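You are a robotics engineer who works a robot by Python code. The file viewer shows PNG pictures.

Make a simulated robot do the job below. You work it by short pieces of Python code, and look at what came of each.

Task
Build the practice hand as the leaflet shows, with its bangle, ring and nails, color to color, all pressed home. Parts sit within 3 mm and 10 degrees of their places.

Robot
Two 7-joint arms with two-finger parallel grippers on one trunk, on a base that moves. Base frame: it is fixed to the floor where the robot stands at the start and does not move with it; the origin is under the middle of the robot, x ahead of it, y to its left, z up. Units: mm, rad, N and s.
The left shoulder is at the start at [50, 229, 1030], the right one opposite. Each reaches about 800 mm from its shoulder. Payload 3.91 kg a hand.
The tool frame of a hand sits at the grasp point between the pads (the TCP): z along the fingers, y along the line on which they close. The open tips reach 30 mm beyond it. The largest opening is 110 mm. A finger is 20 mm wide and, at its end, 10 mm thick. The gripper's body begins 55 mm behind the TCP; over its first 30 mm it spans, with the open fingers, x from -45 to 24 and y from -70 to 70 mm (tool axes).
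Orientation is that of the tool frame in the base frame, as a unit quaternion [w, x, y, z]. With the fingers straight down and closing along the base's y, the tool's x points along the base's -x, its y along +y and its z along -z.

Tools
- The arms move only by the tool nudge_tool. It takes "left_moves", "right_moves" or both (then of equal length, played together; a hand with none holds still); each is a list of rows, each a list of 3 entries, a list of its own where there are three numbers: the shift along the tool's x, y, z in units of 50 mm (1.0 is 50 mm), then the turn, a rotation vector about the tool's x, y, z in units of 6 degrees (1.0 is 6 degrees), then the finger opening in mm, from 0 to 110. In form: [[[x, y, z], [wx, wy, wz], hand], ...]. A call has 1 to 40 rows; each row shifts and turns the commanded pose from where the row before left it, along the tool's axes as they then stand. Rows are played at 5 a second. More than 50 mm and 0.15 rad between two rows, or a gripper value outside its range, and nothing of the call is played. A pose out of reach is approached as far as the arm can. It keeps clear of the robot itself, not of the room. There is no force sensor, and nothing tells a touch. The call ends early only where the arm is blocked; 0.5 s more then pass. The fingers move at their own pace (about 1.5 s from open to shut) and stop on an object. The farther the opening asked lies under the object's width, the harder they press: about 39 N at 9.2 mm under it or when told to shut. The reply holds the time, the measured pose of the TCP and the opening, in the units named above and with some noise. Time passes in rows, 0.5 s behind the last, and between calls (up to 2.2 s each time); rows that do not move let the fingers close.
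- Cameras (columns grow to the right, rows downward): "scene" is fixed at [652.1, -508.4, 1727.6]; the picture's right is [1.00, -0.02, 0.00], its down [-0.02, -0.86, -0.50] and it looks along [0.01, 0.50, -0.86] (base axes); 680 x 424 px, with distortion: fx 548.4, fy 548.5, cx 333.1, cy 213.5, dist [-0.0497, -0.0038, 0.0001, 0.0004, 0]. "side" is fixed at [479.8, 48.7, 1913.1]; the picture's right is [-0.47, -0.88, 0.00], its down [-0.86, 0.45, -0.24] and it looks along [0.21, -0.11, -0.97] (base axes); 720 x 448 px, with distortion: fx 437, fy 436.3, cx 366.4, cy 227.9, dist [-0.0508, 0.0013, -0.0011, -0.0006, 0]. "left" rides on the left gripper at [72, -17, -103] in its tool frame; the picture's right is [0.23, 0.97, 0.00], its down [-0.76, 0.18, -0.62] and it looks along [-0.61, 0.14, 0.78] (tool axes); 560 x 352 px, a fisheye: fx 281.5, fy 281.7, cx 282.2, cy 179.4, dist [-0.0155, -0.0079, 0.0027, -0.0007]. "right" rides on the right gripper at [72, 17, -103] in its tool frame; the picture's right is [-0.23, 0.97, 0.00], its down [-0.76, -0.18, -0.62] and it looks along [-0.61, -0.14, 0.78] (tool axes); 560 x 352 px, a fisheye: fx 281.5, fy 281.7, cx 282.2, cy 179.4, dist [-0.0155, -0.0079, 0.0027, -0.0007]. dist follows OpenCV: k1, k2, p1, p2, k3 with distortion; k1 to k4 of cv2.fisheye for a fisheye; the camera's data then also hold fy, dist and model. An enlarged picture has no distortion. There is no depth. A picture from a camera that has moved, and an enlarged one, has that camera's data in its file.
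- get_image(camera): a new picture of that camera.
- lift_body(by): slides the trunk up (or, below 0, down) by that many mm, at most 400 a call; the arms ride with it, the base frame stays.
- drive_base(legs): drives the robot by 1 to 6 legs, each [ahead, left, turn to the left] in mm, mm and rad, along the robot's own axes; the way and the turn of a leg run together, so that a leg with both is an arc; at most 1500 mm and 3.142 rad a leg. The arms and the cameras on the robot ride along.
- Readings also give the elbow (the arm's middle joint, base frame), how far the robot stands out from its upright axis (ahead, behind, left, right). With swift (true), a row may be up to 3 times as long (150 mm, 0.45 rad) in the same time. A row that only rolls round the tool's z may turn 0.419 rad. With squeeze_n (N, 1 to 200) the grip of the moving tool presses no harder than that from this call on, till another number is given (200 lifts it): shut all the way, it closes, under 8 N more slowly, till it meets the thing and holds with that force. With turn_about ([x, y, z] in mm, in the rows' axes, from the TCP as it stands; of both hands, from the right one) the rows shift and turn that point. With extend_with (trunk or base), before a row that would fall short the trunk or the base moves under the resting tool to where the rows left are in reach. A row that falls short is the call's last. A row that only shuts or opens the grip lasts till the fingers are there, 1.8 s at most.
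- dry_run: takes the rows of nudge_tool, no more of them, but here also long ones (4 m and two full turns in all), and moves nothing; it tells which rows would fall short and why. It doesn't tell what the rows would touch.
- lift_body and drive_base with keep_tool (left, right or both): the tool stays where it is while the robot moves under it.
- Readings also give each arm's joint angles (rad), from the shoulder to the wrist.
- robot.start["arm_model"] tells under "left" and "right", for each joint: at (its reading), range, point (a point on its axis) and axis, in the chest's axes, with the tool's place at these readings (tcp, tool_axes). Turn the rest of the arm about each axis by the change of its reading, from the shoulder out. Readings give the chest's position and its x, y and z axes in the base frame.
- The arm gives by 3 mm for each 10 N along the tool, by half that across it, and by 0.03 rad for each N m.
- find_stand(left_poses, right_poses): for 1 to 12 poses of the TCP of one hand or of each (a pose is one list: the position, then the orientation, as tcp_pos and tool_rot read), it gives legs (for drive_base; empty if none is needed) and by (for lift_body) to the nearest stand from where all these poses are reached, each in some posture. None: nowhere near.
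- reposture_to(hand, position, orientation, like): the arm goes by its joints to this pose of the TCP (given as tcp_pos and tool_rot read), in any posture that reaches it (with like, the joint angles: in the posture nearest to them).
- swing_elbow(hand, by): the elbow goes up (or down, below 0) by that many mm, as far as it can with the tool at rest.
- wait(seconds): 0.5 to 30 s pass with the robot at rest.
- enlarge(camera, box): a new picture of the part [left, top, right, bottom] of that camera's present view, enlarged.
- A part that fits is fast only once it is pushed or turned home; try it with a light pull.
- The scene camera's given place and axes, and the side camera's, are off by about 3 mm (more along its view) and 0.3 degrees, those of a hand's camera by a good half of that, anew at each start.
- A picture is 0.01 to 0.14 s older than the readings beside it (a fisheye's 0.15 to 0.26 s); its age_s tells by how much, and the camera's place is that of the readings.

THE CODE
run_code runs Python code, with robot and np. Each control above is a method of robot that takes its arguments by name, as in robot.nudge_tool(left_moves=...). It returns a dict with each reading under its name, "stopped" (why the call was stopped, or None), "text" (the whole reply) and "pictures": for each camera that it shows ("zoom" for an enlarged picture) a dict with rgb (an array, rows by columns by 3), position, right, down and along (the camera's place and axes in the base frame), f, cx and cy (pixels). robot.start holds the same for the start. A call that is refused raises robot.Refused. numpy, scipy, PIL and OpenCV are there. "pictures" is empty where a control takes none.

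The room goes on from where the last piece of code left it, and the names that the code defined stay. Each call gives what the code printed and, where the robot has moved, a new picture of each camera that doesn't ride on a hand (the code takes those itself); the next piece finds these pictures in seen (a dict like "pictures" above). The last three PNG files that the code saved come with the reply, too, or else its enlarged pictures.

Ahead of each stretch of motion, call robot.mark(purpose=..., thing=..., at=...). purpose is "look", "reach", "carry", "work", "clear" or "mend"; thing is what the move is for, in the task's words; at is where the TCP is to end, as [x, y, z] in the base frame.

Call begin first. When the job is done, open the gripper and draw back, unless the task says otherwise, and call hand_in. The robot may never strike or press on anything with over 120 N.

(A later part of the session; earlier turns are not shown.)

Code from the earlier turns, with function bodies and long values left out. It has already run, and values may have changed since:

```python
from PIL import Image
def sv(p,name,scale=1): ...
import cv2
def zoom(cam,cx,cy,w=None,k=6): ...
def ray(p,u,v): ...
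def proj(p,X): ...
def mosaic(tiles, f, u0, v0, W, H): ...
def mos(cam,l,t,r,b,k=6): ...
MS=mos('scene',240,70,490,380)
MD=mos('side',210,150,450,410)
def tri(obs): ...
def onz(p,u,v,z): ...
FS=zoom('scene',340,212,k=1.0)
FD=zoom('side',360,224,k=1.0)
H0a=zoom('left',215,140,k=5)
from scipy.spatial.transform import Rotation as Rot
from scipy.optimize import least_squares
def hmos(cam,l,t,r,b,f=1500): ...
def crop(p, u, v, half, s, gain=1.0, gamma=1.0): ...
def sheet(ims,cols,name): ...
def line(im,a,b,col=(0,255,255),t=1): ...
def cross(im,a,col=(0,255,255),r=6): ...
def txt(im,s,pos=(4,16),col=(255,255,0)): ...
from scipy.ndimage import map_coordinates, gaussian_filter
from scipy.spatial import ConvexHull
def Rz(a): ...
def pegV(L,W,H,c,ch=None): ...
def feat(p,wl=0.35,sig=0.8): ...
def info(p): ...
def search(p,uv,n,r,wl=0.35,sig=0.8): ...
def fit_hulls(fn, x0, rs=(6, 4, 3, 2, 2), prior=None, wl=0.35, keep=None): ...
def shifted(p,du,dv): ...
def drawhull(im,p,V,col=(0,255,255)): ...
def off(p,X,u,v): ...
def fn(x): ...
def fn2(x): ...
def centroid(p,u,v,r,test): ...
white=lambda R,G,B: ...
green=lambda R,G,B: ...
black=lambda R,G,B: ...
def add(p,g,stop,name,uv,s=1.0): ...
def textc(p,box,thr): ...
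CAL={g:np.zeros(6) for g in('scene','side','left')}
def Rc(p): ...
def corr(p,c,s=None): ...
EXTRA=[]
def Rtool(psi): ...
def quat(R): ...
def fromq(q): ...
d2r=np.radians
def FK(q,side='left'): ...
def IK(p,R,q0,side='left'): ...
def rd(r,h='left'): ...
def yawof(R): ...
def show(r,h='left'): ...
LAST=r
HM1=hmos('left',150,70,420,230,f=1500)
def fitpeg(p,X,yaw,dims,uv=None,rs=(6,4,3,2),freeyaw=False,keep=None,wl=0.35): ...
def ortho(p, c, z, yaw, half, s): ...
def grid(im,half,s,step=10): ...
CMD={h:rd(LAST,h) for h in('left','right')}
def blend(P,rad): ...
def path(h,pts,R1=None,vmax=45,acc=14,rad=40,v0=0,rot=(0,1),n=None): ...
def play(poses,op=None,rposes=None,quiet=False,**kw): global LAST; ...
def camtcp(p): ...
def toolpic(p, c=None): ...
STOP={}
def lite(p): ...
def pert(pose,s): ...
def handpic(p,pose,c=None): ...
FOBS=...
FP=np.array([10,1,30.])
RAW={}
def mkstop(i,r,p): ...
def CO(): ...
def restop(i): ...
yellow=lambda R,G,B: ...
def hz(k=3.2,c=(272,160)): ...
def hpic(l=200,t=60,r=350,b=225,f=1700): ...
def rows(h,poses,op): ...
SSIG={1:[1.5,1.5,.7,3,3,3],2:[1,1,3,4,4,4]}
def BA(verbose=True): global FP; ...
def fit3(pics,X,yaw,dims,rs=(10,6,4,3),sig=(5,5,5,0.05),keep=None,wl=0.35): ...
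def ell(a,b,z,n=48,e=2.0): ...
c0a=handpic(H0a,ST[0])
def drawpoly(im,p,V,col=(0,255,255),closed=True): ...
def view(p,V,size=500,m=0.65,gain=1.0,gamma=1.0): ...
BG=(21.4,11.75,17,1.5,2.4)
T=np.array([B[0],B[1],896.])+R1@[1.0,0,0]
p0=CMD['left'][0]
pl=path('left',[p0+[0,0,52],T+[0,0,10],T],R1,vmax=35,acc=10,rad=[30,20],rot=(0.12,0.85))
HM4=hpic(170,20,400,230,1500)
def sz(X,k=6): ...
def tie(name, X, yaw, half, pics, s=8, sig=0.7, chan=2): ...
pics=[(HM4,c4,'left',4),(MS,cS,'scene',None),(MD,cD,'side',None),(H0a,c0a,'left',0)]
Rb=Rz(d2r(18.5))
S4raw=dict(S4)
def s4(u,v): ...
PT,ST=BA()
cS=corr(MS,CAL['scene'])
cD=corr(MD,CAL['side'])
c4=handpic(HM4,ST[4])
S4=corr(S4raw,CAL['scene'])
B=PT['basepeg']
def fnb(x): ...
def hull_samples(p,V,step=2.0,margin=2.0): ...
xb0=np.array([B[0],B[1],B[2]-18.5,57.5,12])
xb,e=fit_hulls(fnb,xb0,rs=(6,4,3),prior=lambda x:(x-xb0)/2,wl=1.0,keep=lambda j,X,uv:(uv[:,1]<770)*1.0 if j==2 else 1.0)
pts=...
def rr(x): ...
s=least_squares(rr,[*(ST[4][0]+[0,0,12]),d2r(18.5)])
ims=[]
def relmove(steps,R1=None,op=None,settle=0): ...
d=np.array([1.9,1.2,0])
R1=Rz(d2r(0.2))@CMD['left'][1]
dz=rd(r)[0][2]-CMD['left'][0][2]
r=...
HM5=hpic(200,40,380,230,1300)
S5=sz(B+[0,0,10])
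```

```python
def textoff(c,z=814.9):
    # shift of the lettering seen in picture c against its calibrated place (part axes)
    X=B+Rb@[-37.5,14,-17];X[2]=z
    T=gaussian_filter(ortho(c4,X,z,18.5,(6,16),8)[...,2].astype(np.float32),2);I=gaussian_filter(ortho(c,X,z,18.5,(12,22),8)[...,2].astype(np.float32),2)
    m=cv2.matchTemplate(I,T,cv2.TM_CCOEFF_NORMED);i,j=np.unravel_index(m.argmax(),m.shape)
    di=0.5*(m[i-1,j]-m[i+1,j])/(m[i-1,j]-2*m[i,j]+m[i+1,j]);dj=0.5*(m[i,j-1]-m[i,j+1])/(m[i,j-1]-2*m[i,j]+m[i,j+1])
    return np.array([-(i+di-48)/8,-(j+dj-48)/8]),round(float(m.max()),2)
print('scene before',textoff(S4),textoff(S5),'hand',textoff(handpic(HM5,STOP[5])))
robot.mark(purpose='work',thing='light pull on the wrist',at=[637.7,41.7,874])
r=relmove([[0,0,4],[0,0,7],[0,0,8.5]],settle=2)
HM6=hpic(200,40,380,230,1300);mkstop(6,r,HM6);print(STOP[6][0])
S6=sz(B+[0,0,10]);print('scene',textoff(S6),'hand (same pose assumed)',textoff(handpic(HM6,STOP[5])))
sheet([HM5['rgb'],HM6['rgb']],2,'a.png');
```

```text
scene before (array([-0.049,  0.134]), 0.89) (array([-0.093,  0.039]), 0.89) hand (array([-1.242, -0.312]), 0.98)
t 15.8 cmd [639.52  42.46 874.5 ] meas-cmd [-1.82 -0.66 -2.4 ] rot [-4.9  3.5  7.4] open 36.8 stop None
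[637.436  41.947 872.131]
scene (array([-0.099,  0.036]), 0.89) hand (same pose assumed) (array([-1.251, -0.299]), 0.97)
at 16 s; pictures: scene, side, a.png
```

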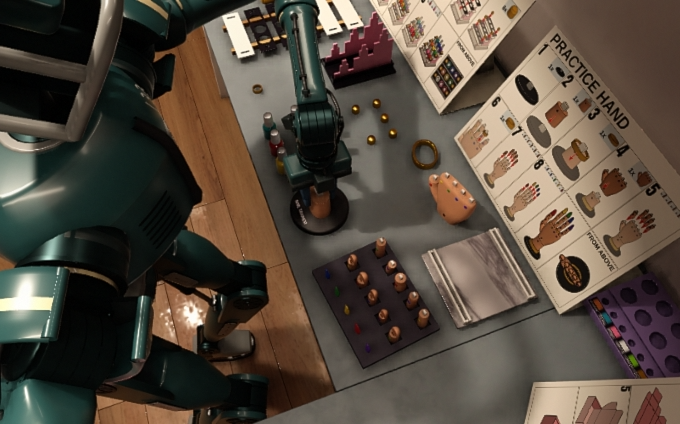

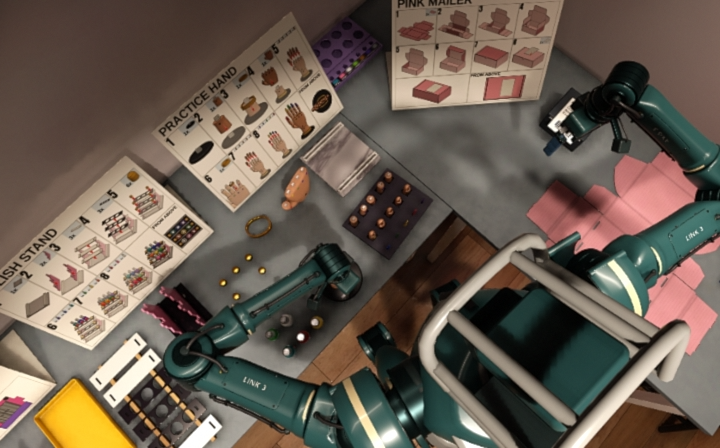

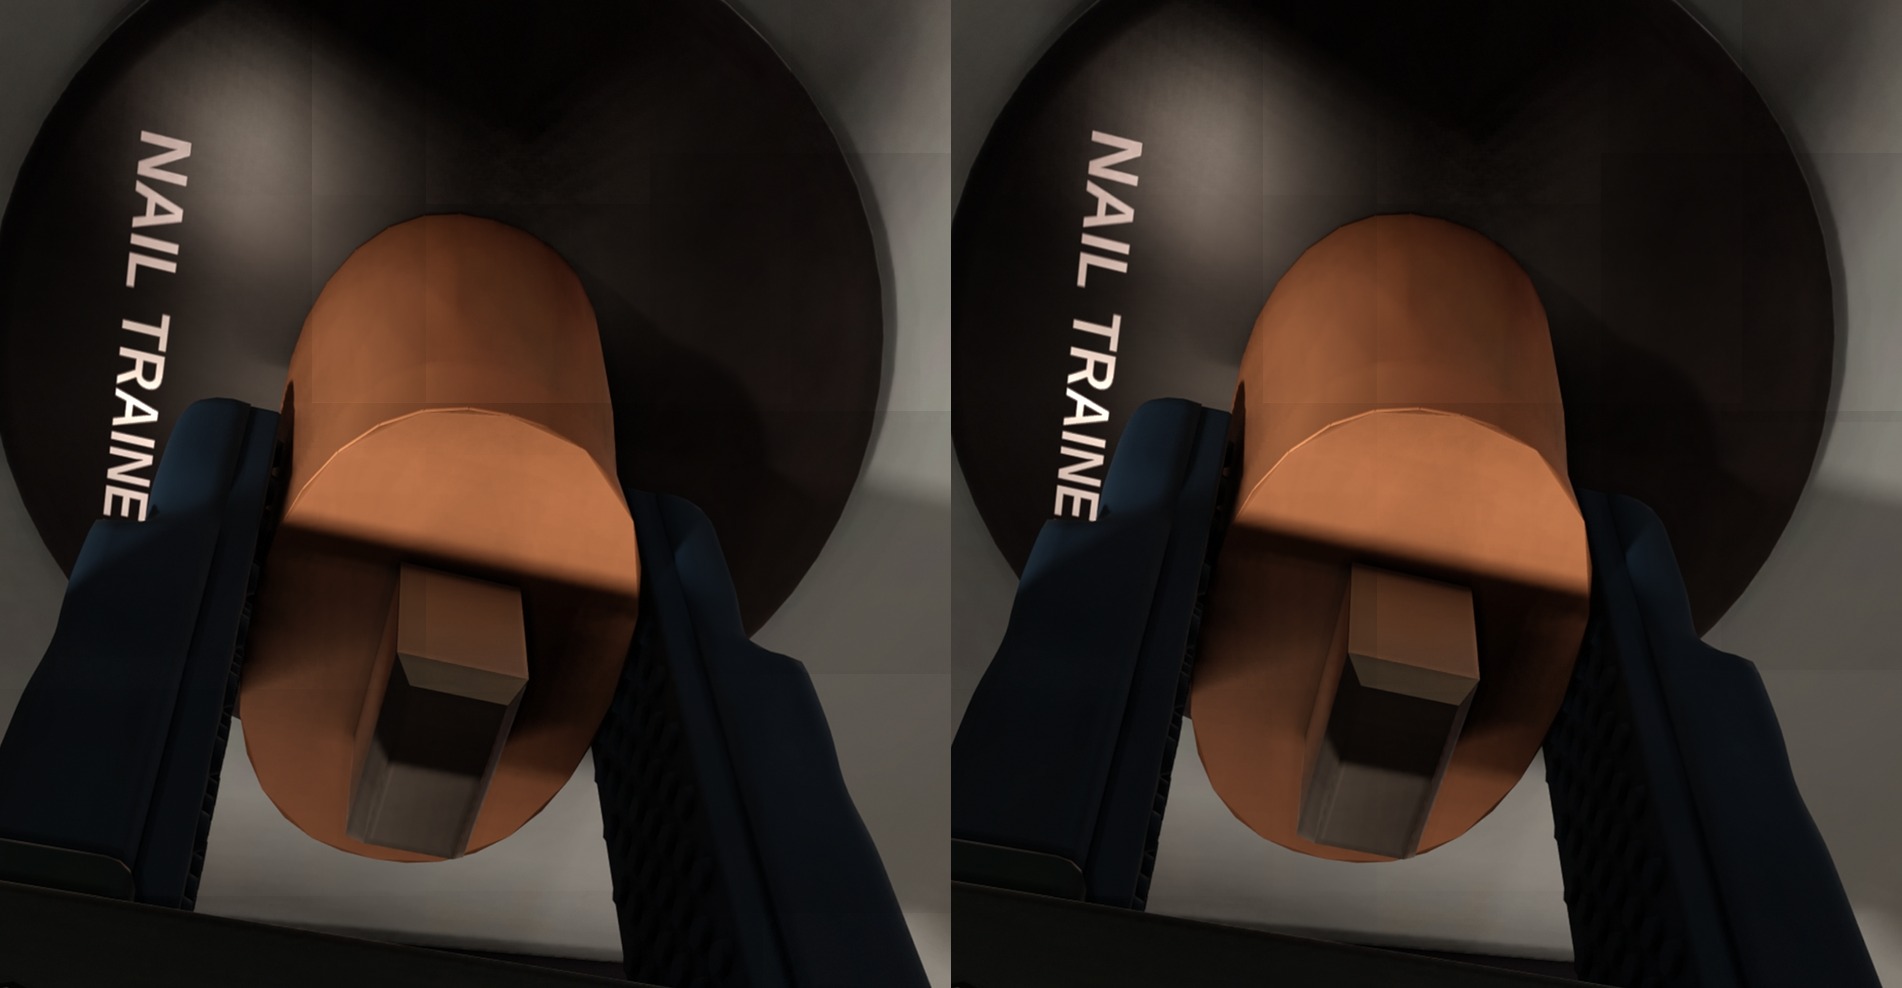

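```python
for i,(a,Ra,b,Rb_) in RAW.items():
    print(i,a,np.round(Ra.T@(b-a),2),np.round(1e3*Rot.from_matrix(Ra.T@Rb_).as_rotvec(),1),'tilt read',np.round(1e3*Ra[:2,2],1),'cam',np.round(1e3*Rb_[:2,2],1),'yaw %.2f %.2f'%(yawof(Ra),yawof(Rb_)))
print(LAST['text'])
for i,H in((4,HM4),(5,HM5),(6,HM6)):
    a,Ra,b,Rb_=RAW[i]
    print(i,'text by reading',textoff(handpic(H,(a,Ra))),'by camera data',textoff(corr(H,CAL['left'])), H['position'],H['along'])
```

```text
0 [ 469.2  105.4 1077.1] [ 0.64 -0.93  0.11] [ 0.9 -0.   1.3] tilt read [0. 0.] cam [ 0.  -0.9] yaw 89.89 89.81
1 [ 779.1    7.5 1227.8] [ 0.43  0.06 -0.64] [ 2.4 -0.7  2.9] tilt read [-0.  2.] cam [ 0.7 -0.4] yaw 92.06 91.90
2 [765.1  51.8 923.7] [ 0.59 -0.36 -0.85] [-1.9 -3.3  3.9] tilt read [-3.1  3.2] cam [0.6 2.7] yaw 51.57 51.35
3 [762.5  52.4 856.2] [ 0.19 -0.88  0.13] [0.6 0.2 2.8] tilt read [-3.8 -5. ] cam [-4.3 -5.3] yaw 52.08 51.92
4 [636.5  41.9 895.8] [-0.48 -0.16 -0.25] [-1.7 -1.   4. ] tilt read [-0.7 -4.4] cam [ 1.3 -4.8] yaw 18.55 18.32
5 [637.7  41.7 872.1] [ 0.89 -0.84 -0.37] [ 2.1 -0.4  3.8] tilt read [-3.9 -2.1] cam [-5.8 -3.1] yaw 19.12 18.91
6 [637.7  41.8 872.1] [ 0.81 -0.87 -0.32] [1.9 1.6 3.8] tilt read [-3.5 -4.9] cam [-5.8 -4. ] yaw 19.12 18.90
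clock: 15.8
left_tcp_pos: [637.7, 41.8, 872.1]
left_tool_rot: [0.0, 0.58, 0.815, -0.003]
left_opening: 36.8
left_joint angles: [1.396, 0.78, -1.831, 2.196, 1.243, -1.339, 0.195]
left_elbow: [580.3, 327.9, 1137.4]
right_tcp_pos: [640.1, -538.7, 1069.8]
right_tool_rot: [0.001, -0.018, 1.0, 0.001]
right_opening: 109.8
right_joint angles: [2.182, 1.682, -1.871, 2.096, -1.47, 1.868, -2.702]
right_elbow: [377.2, -652.2, 1170.0]
left joints allow a turn about the tool's z of: [3.316, -2.967]
trunk travel left (down, up): [-401.0, 102.0]
robot x, y, heading: [317.1, -116.5, 0.036]
stands out: [388.0, 295.0, 498.0, 599.0]
chest position: [316.7, -115.6, 1182.0]
chest axes: [[0.9993, 0.0367, -0.0005], [-0.0367, 0.9993, -0.0003], [0.0004, 0.0003, 1.0]]
4 text by reading (array([0.498, 0.96 ]), 1.0) by camera data (array([0.5  , 0.485]), 1.0) [597.6 104.9 998.7] [ 0.328 -0.534 -0.779]
5 text by reading (array([-0.977, -0.605]), 0.98) by camera data (array([-1.97 ,  0.235]), 0.98) [597.8 105.2 975.5] [ 0.327 -0.53  -0.782]
6 text by reading (array([-0.972, -0.654]), 0.97) by camera data (array([-1.988,  0.236]), 0.97) [597.8 105.3 975.4] [ 0.327 -0.53  -0.782]
at 16 s; pictures: none, as the robot has not moved
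```

```python
CMD['left']=(CMD['left'][0]+[-1.3,-0.35,0],Rz(d2r(0.1))@Rot.from_rotvec([-3e-3,0,0]).as_matrix()@CMD['left'][1])
c1=handpic(HM1,ST[1])
def fnb(x):
    V=np.vstack([ell(x[3],x[4],0,40,x[7]),ell(x[3],x[4],-x[5],40,x[7])])@Rz(x[6]).T+x[:3]
    return [(p,V) for p in(cS,cD,c1)]
x0=np.array([*PT['bangle'],33.75,25.75,13,0,2.3])
xg,e=fit_hulls(fnb,x0,rs=(6,4,3,2),prior=lambda x:(x-x0)/[3,3,3,2,2,3,.1,.3],wl=0.15);print(PT['bangle'],xg,np.degrees(xg[6]),e)
ims=[]
for p,V in fnb(xg):
    c=view(p,V,500);im=c['rgb'].copy();drawpoly(im,c,V[:40]);drawpoly(im,c,V[40:]);ims.append(im)
sheet(ims,3,'a.png')
G=np.array([xg[0],xg[1],831.5]);p0=CMD['left'][0]
pl=path('left',[p0+[0,0,75],[G[0],G[1],935],G],Rtool(xg[6]),vmax=45,acc=12,rad=[30,55],rot=(0.15,0.75))
for p,R in pl: print(np.round(p),round(yawof(R)))
print(robot.dry_run(left_moves=rows('left',pl,68))['text'])
```

```text
[859.787 165.769 812.407] [859.318 166.161 813.453  33.788  25.893  13.415  -0.005   2.3  ] -0.30456143930166774 0.4491187017253609
[638.  42. 881.] 19
[638.  42. 899.] 19
[639.  42. 927.] 19
[664.  56. 948.] 16
[701.  78. 945.] 13
[739.  99. 943.] 9
[777. 120. 940.] 6
[814. 141. 938.] 3
[848. 160. 921.] 0
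[859. 166. 884.] 0
[859. 166. 856.] 0
[859. 166. 838.] 0
[859. 166. 832.] 0
every row is in reach
at 16 s; pictures: scene, side, a.png
```

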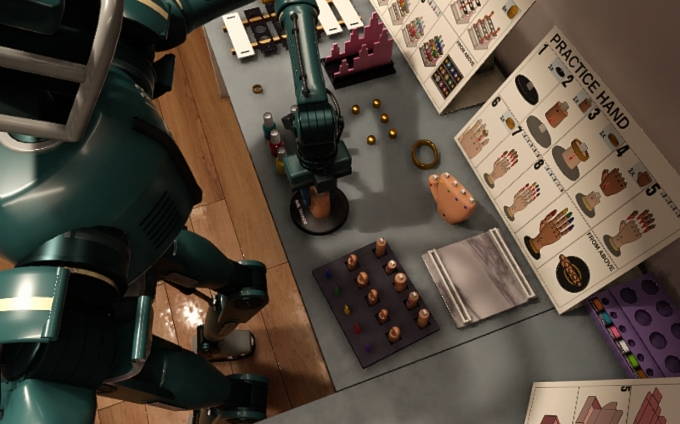

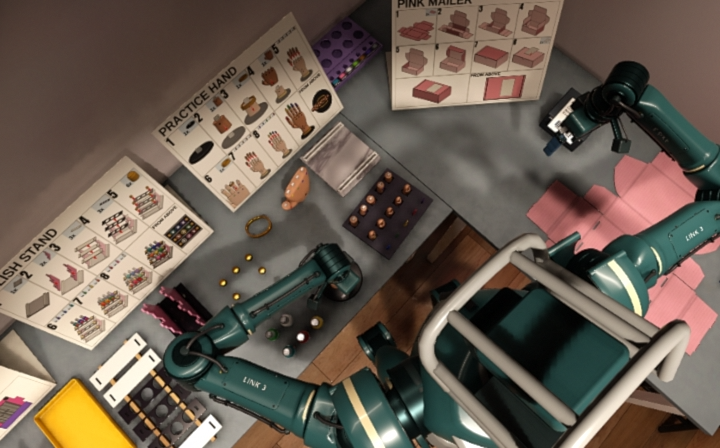

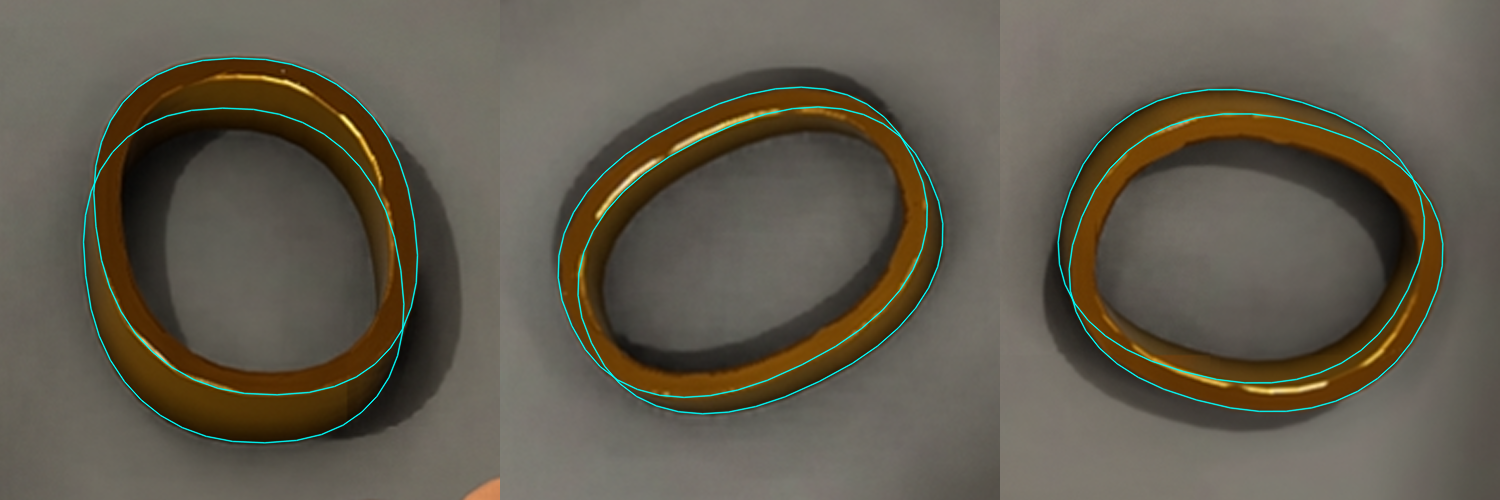

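```python
robot.mark(purpose='clear',thing='wrist of the practice hand',at=[638.2,42.1,874])
r=relmove([[0,0,0]],op=50)
G[2]=833
robot.mark(purpose='reach',thing='bangle',at=list(map(float,G)))
pl=path('left',[p0+[0,0,75],[G[0],G[1],935],G],Rtool(xg[6]),vmax=45,acc=12,rad=[30,55],rot=(0.15,0.75))
r=play(pl+[pl[-1]],66)
HM7=hpic(150,60,400,230,1400);mkstop(7,r,HM7);print(STOP[7][0]-CMD['left'][0],yawof(STOP[7][1]),STOP[7][1][:,2])
c=handpic(HM7,CMD['left']);im=c['rgb'].copy();V=fnb(xg)[0][1];drawpoly(im,c,V[:40]);drawpoly(im,c,V[40:]);Image.fromarray(im).save('a.png')
S7=sz(B+[0,0,40]);sv(crop(S7,340,212,(210,210),2.5,gain=1.3,gamma=0.8),'b.png')
```

```text
t 17.1 cmd [638.22  42.11 874.5 ] meas-cmd [-0.32 -0.61  0.3 ] rot [-1.9  3.5  5.7] open 50.0 stop None
t 20.1 cmd [859.32 166.16 833.  ] meas-cmd [-1.42 -2.16 -0.1 ] rot [ 5.7 -0.   1.1] open 66.3 stop None
[-1.268 -1.631 -0.432] -0.22077318444926472 [ 0.     0.006 -1.   ]
at 20 s; pictures: scene, side, a.png, b.png
```

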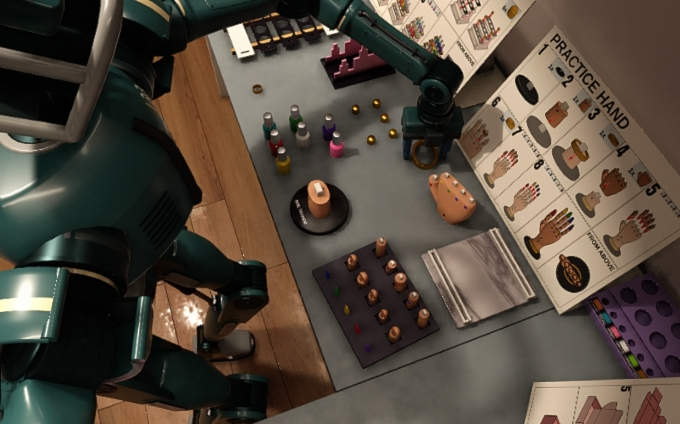

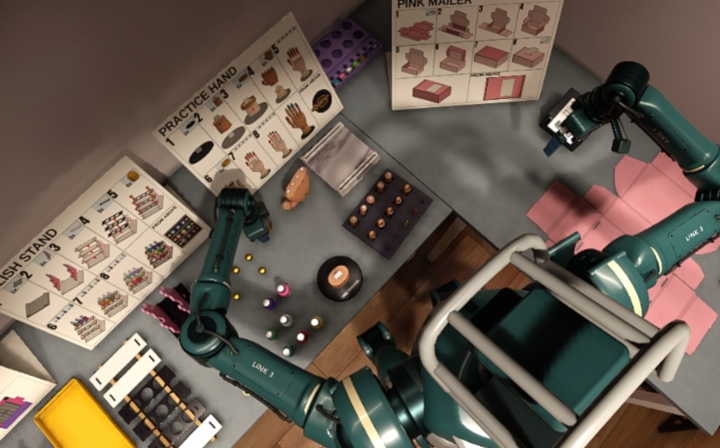

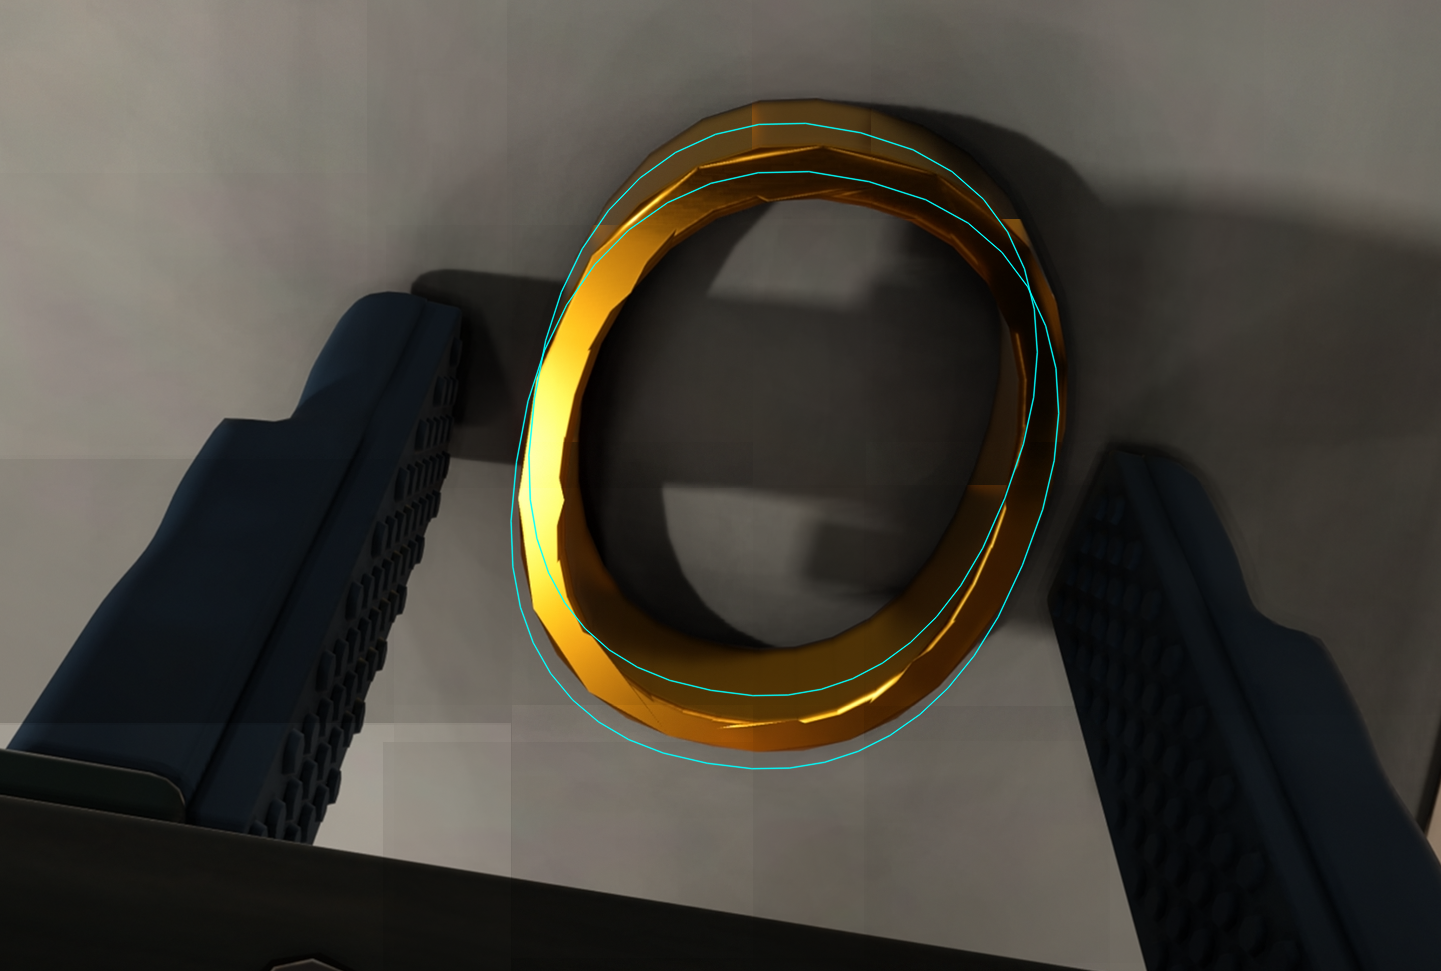

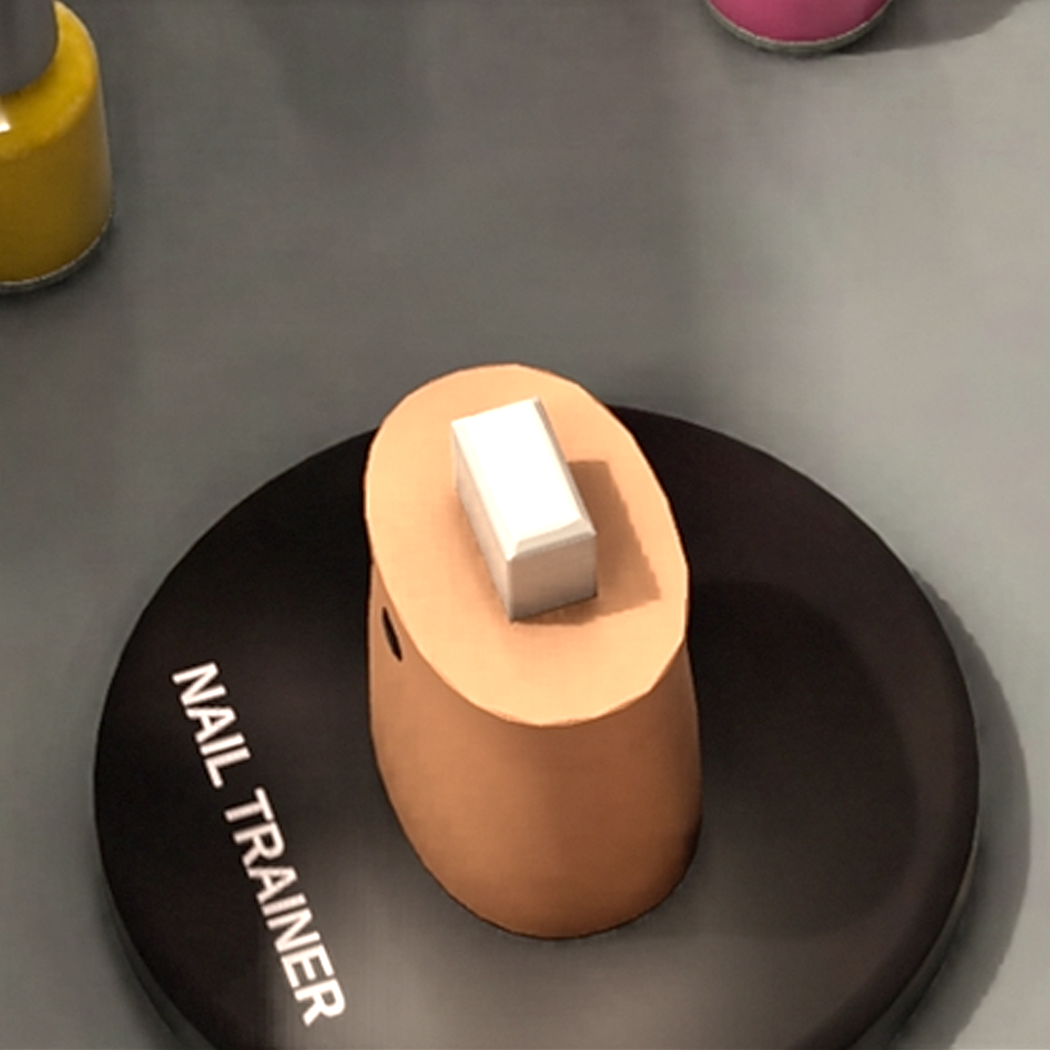

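```python
def dz_(X,k=6):
    uv=proj(corr(FD,CAL['side']),X);u=366.4+(uv[0]-FD['cx'])*437/FD['f'];v=227.9+(uv[1]-FD['cy'])*437/FD['f']
    return corr(zoom('side',u,v,k=k),CAL['side'])
D7=dz_(B+[0,0,50])
X,y,e,ims=fit3([S7,D7],[B[0],B[1],884.3],18.5,BG,rs=(5,3,2));print('wrist peg seated',X,y,e);WP=X
X,y,e,ims2=fit3([cS,cD],PT['wristpeg'],51.8,BG,rs=(5,3,2));print('wrist peg before',X,y,e)
c=handpic(HM7,STOP[7])
def fng(x):
    V=np.vstack([ell(xg[3],xg[4],0,40,xg[7]),ell(xg[3],xg[4],-xg[5],40,xg[7])])@Rz(x[3]).T+x[:3]
    return [(c,V)]
x0=np.array([*xg[:3],xg[6]])
x,e=fit_hulls(fng,x0,rs=(14,10,6,4),prior=lambda x:(x-x0)/[3,3,.3,.1],wl=0.15);print(x,np.degrees(x[3]),e,'in tool',STOP[7][1].T@(x[:3]-STOP[7][0]))
V=fng(x)[0][1];q=view(c,V,400);im=q['rgb'].copy();drawpoly(im,q,V[:40]);drawpoly(im,q,V[40:]);sheet(ims+[im],3,'a.png')
dd=x[:3]-STOP[7][0];dd[2]=0;print(dd)
```

```text
wrist peg seated [638.414  40.647 885.125] 17.987579080929518 0.6112541455966066
wrist peg before [764.735  52.788 868.866] 51.52760052200191 0.5483345478668702
[858.49  166.546 811.798  -0.011] -0.6449382720128796 0.8765527919950516 in tool [ 1.9    0.428 20.782]
[0.44  2.017 0.   ]
at 20 s; pictures: a.png
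```

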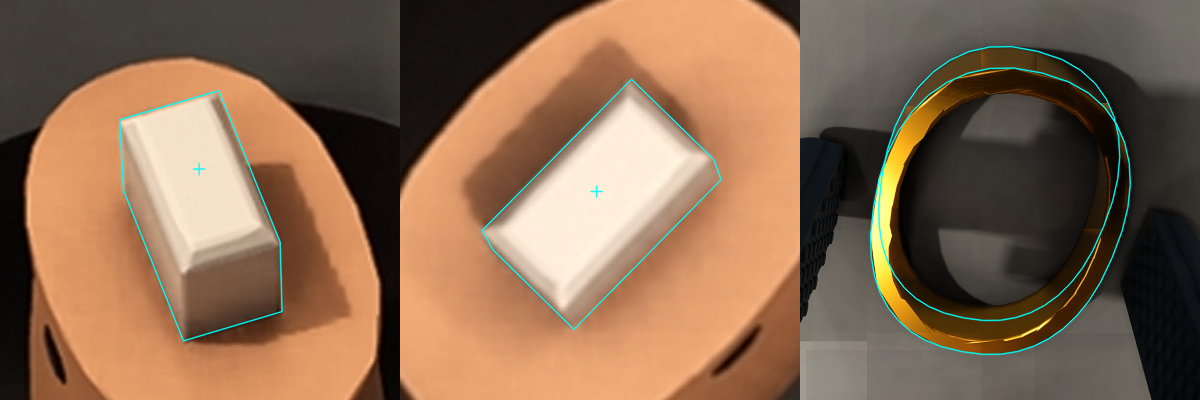

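```python
p0,R0=CMD['left'];g=p0+dd
robot.mark(purpose='reach',thing='bangle',at=list(map(float,g)))
r=play([(g,R0),(g,R0)],[60,0])
print(r['left_opening'])
R1=Rtool(d2r(18.3));T=np.array([WP[0],WP[1],908.])
robot.mark(purpose='carry',thing='bangle',at=list(map(float,T)))
pl=path('left',[g+[0,0,105],T+[0,0,42],T],R1,vmax=45,acc=12,rad=[50,22],rot=(0.2,0.8))
r=play(pl+[pl[-1]]*2,0)
HM8=hpic(150,40,400,230,1400);mkstop(8,r,HM8);print(STOP[8][0]-CMD['left'][0],yawof(STOP[8][1]),STOP[8][1][:,2]);sv(HM8,'a.png')
S8=sz(B+[0,0,50]);sv(crop(S8,340,212,(210,210),2.5,gain=1.3,gamma=0.8),'b.png')
```

```text
t 21.2 cmd [859.76 168.18 833.  ] meas-cmd [-2.46 -0.18 -0.1 ] rot [ 5.7 -0.  -0.3] open 51.7 stop None
51.7
t 24.1 cmd [638.41  40.65 908.  ] meas-cmd [ 0.19  0.15 -2.  ] rot [ 4.4 -0.7 -2.8] open 51.7 stop None
[ 0.184 -0.129 -1.589] 18.080665194707663 [ 0.001  0.003 -1.   ]
at 24 s; pictures: scene, side, a.png, b.png
```

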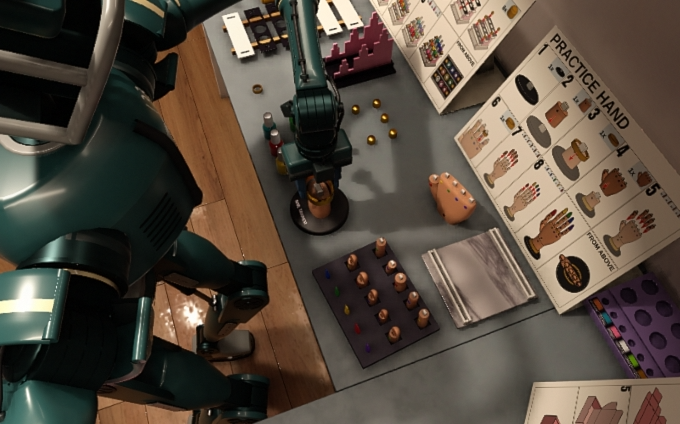

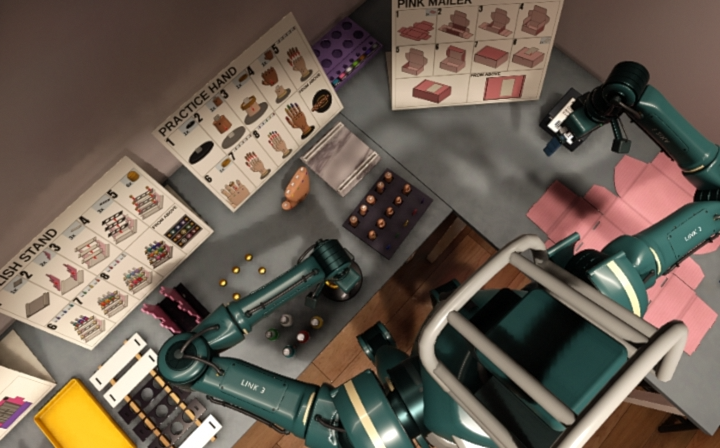

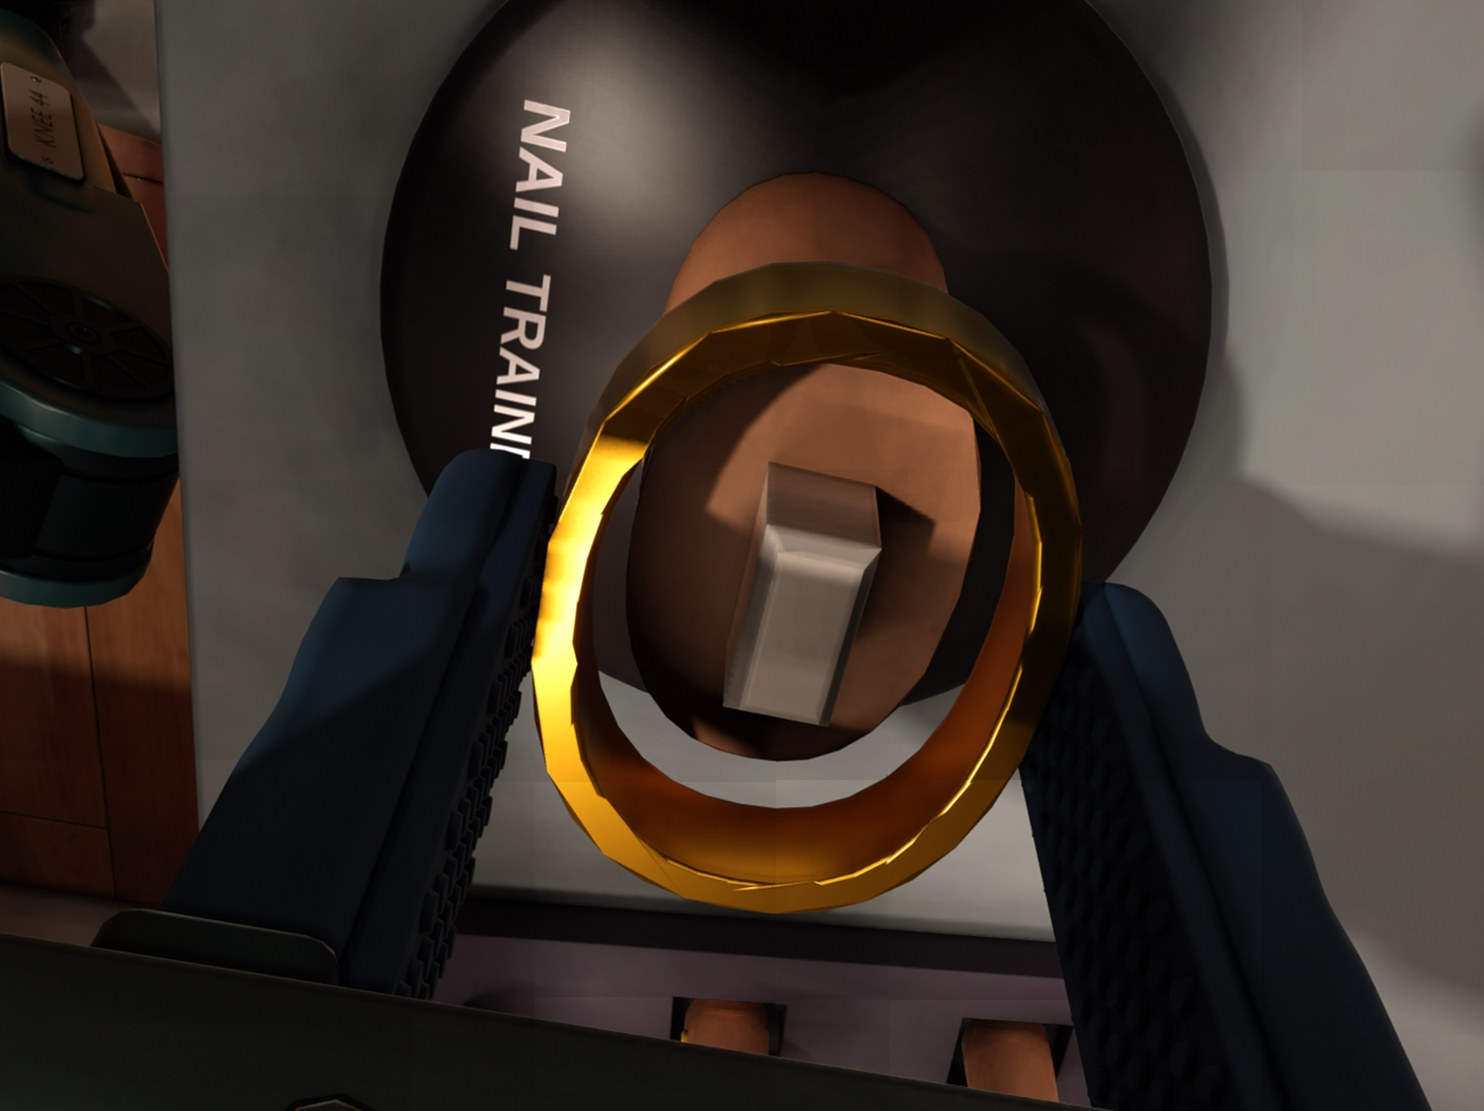

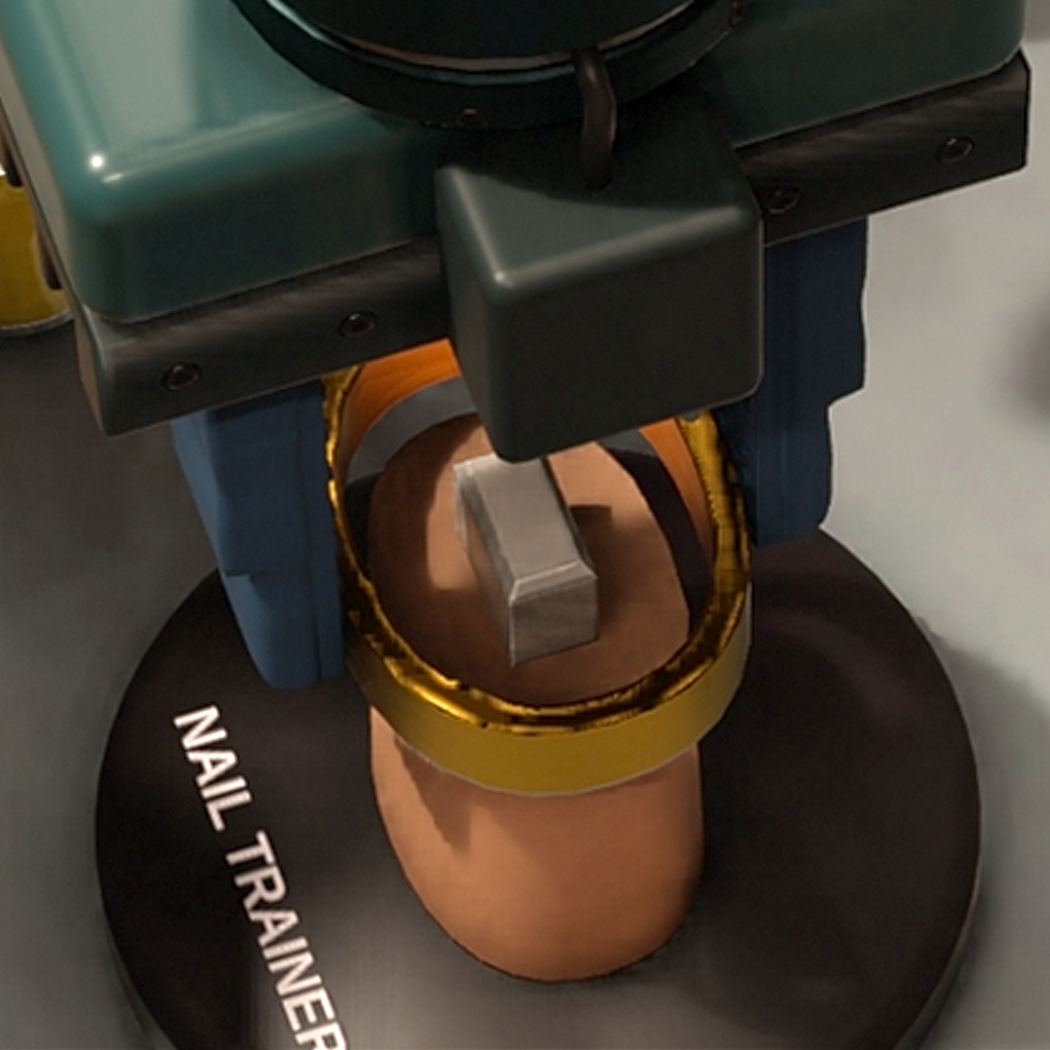

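```python
def raw(c,g): q=dict(c);q.update({k:(MS if g=='scene' else MD)[k] for k in('position','right','down','along')});return q
c8=handpic(HM8,STOP[8]);ims=[]
for rw,c,g,st in((raw(S7,'scene'),S7,'scene',None),(raw(D7,'side'),D7,'side',None),(HM8,c8,'left',8)):
    uv,y,e,im=fitpeg(c,WP,18.3,BG,rs=(12,8,5,3) if st else (4,3,2),freeyaw=True);print(g,uv-proj(c,WP),y,e);add(rw,g,st,'wpeg2',uv,1.0 if st else 0.5);ims.append(im)
PT['wpeg2']=WP
def tie2(name,yaw,half,ref,pic,s=8,sig=0.7,chan=2):
    X=PT[name];hx,hy=half;rw,c,g,st=pic
    T=gaussian_filter(ortho(ref,X,X[2],yaw,half,s)[...,chan].astype(np.float32),2)
    I=gaussian_filter(ortho(c,X,X[2],yaw,(hx+4,hy+4),s)[...,chan].astype(np.float32),2)
    m=cv2.matchTemplate(I,T,cv2.TM_CCOEFF_NORMED);i,j=np.unravel_index(m.argmax(),m.shape)
    di=0.5*(m[i-1,j]-m[i+1,j])/(m[i-1,j]-2*m[i,j]+m[i+1,j]);dj=0.5*(m[i,j-1]-m[i,j+1])/(m[i,j-1]-2*m[i,j]+m[i,j+1])
    d=np.array([-(i+di-4*s)/s,-(j+dj-4*s)/s,0]);print(name,g,st,d[:2],round(float(m.max()),2))
    add(rw,g,st,name,proj(c,X+Rz(d2r(yaw))@d),sig)
tie2('txt1',18.5,(6,11),c4,(HM8,c8,'left',8));tie2('txt2',18.5,(6,8),c4,(HM8,c8,'left',8))
for i in (3,4,8): SSIG[i]=[.5,.5,.5,2.2,2.2,2.2]
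SSIG[0]=[.5,.5,.5,2,2,2]
PT,ST=BA();WP=PT['wpeg2'];B=PT['basepeg'];print(WP,B,ST[8][0]-CMD['left'][0])
cS=corr(MS,CAL['scene']);cD=corr(MD,CAL['side']);c4=handpic(HM4,ST[4]);c=handpic(HM8,ST[8]);S8=corr(raw(S8,'scene'),CAL['scene'])
def fng(x):
    V=np.vstack([ell(xg[3],xg[4],0,40,xg[7]),ell(xg[3],xg[4],-xg[5],40,xg[7])])@Rz(x[3]).T+x[:3]
    return [(c,V),(S8,V)]
x0=np.array([*(ST[8][0]+[0,0,-20.8]),d2r(18.3)])
x,e=fit_hulls(fng,x0,rs=(10,6,4),prior=lambda x:(x-x0)/[3,3,1,.1],wl=0.15,keep=lambda j,X,uv:1.0 if j==0 else (X[:,1]<20)*1.0);print(x,np.degrees(x[3]),e,'in tool',ST[8][1].T@(x[:3]-ST[8][0]),'to go',WP-x[:3])
for p,V in fng(x): q=view(p,V,600);im=q['rgb'].copy();drawpoly(im,q,V[:40]);drawpoly(im,q,V[40:]);ims.append(im)
sheet(ims[::-1],3,'a.png');
```

```text
scene [-0.231  0.039] 18.041054267917342 0.7494590102036449
side [-0.146 -0.252] 18.23719226690991 0.2513734641914353
left [ 0.719 -1.456] 17.874390558146214 0.7990250169120272
txt1 left 8 [-0.127 -0.27 ] 0.99
txt2 left 8 [-0.165 -0.327] 0.99
scene [-0.168 -1.196 -3.862  0.789  1.308  2.084] +- [1.675 1.94  1.838 1.938 1.615 1.742]
side [-0.34   1.505  2.657  1.208  0.587  0.99 ] +- [1.887 2.    1.759 1.846 1.782 1.545]
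left [-0.784 -0.662  2.423 -0.589  1.178  0.351] +- [0.27  0.478 0.631 1.784 1.633 0.976]
{0: [-0.1, 0.3, 0.1, 2.0, 0.3, 0.5], 1: [3.2, -0.8, -1.2, -1.8, -1.1, -0.1], 2: [-0.2, 0.3, 2.6, 1.9, -4.9, 0.8], 3: [0.5, 0.3, 0.2, -0.1, 0.1, 0.0], 4: [-0.4, -0.9, 0.1, -0.9, 1.2, 0.4], 8: [-0.0, 0.0, -0.0, 0.8, -0.2, -0.2]} finger [ 9.709  0.928 29.748] sd pt [0.571 0.625 1.001]
rms 0.2897392969617514 []
finger res [ 0.5 -0.7 -0.2  0.7 -0.4  0.3 -0.2  0.1 -0.1 -0.1  0.2  0.   0.6 -0.5 -0.2  0.2 -0.4 -1.  -0.8  0.5]
[638.395  40.772 884.919] [638.484  40.586 831.605] [ 0.136 -0.099 -1.605]
[638.403  40.821 887.603   0.307] 17.58014829607052 0.9792823462163542 in tool [ 0.243 -0.104 18.793] to go [-0.008 -0.048 -2.684]
at 24 s; pictures: a.png
```

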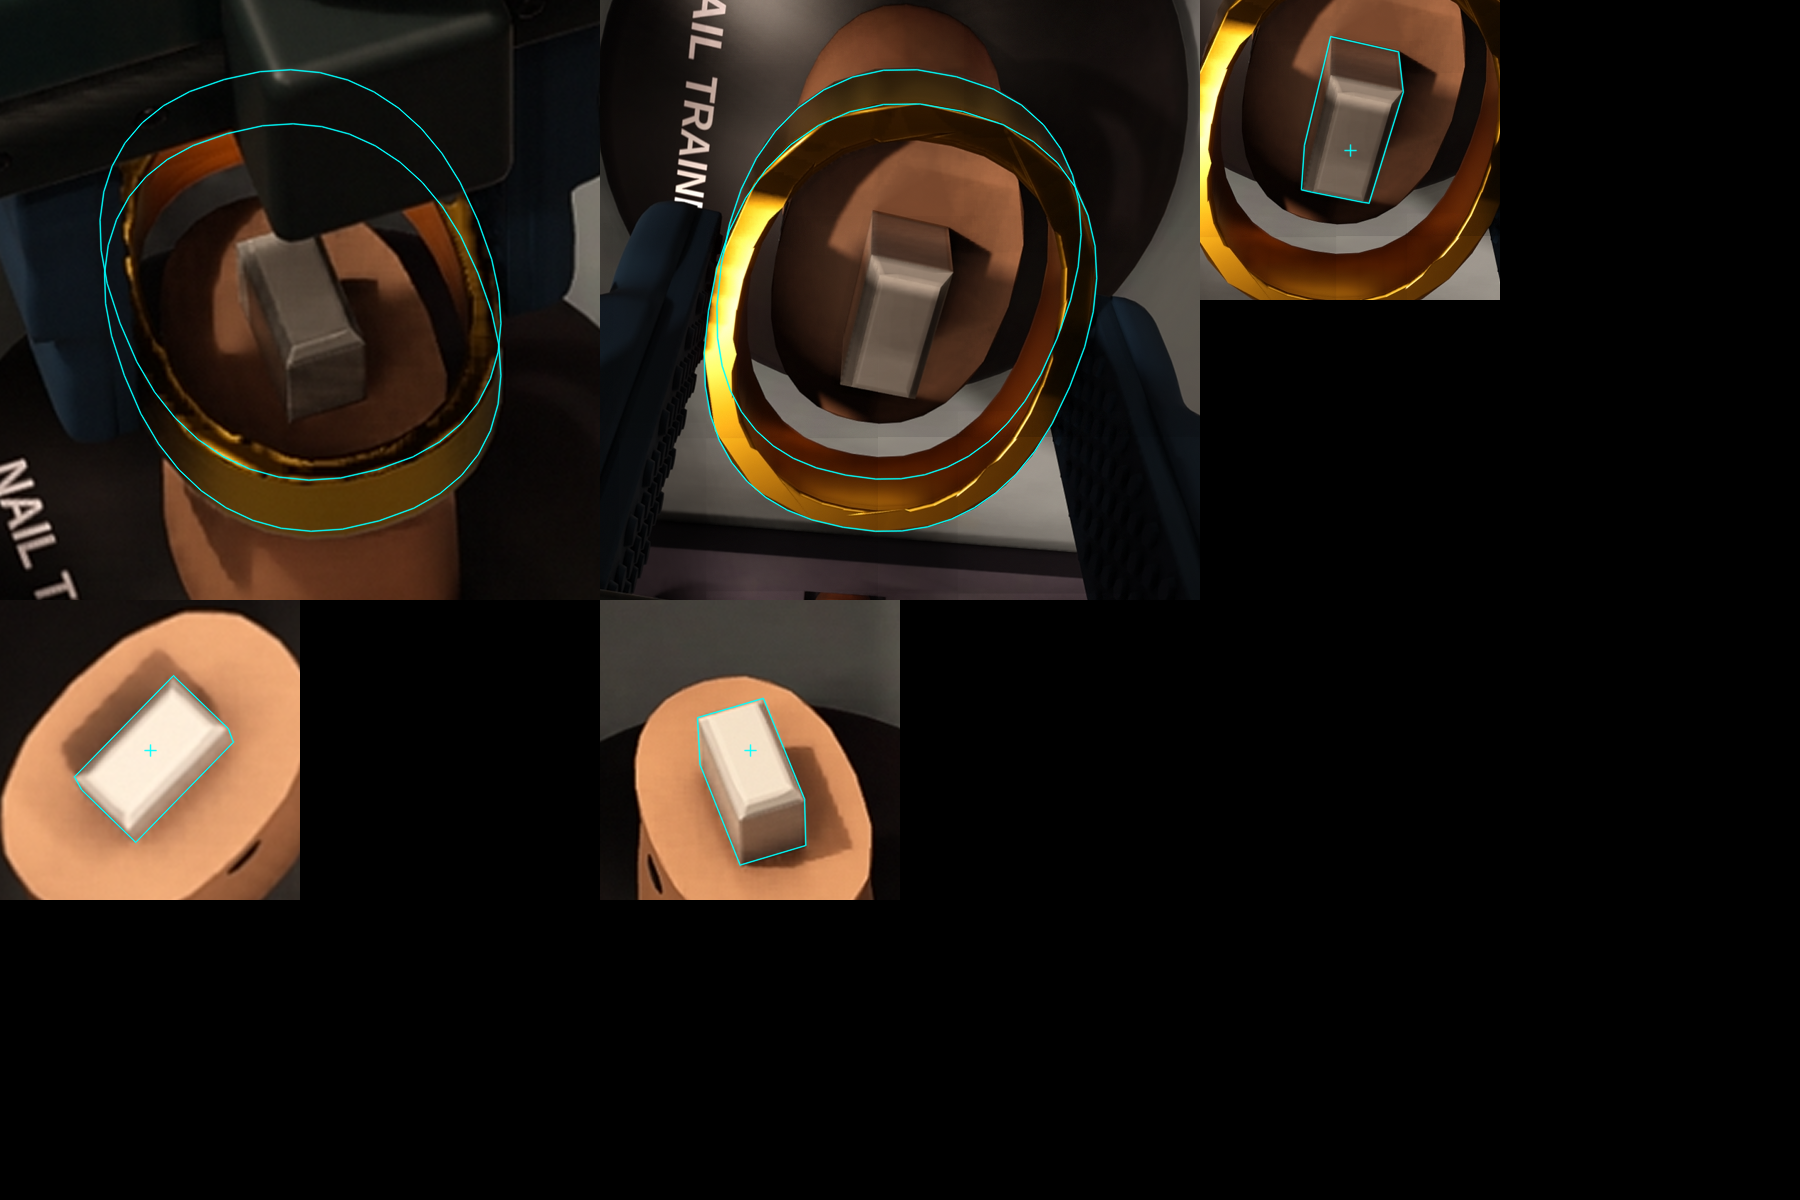

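```python
p0,R0=CMD['left'];R1=Rz(d2r(0.6))@R0
robot.mark(purpose='carry',thing='bangle',at=[638.4,40.7,848])
r=relmove([[0,0,-z] for z in(4,11,20,30,40,48,54,58,61,63.5)],R1,settle=1)
HM9=hpic(170,60,380,230,1200);mkstop(9,r,HM9);print(STOP[9][0]);sv(HM9,'a.png')
S9=sz(B+[0,0,10]);sv(crop(S9,340,212,(210,210),2.,gain=1.3,gamma=0.8),'b.png')
```

```text
t 26.5 cmd [638.41  40.65 844.5 ] meas-cmd [-0.01 -0.55  3.7 ] rot [ 3.3 -2.3  1.1] open 51.7 stop None
[638.216  39.928 848.274]
at 27 s; pictures: scene, side, a.png, b.png
```

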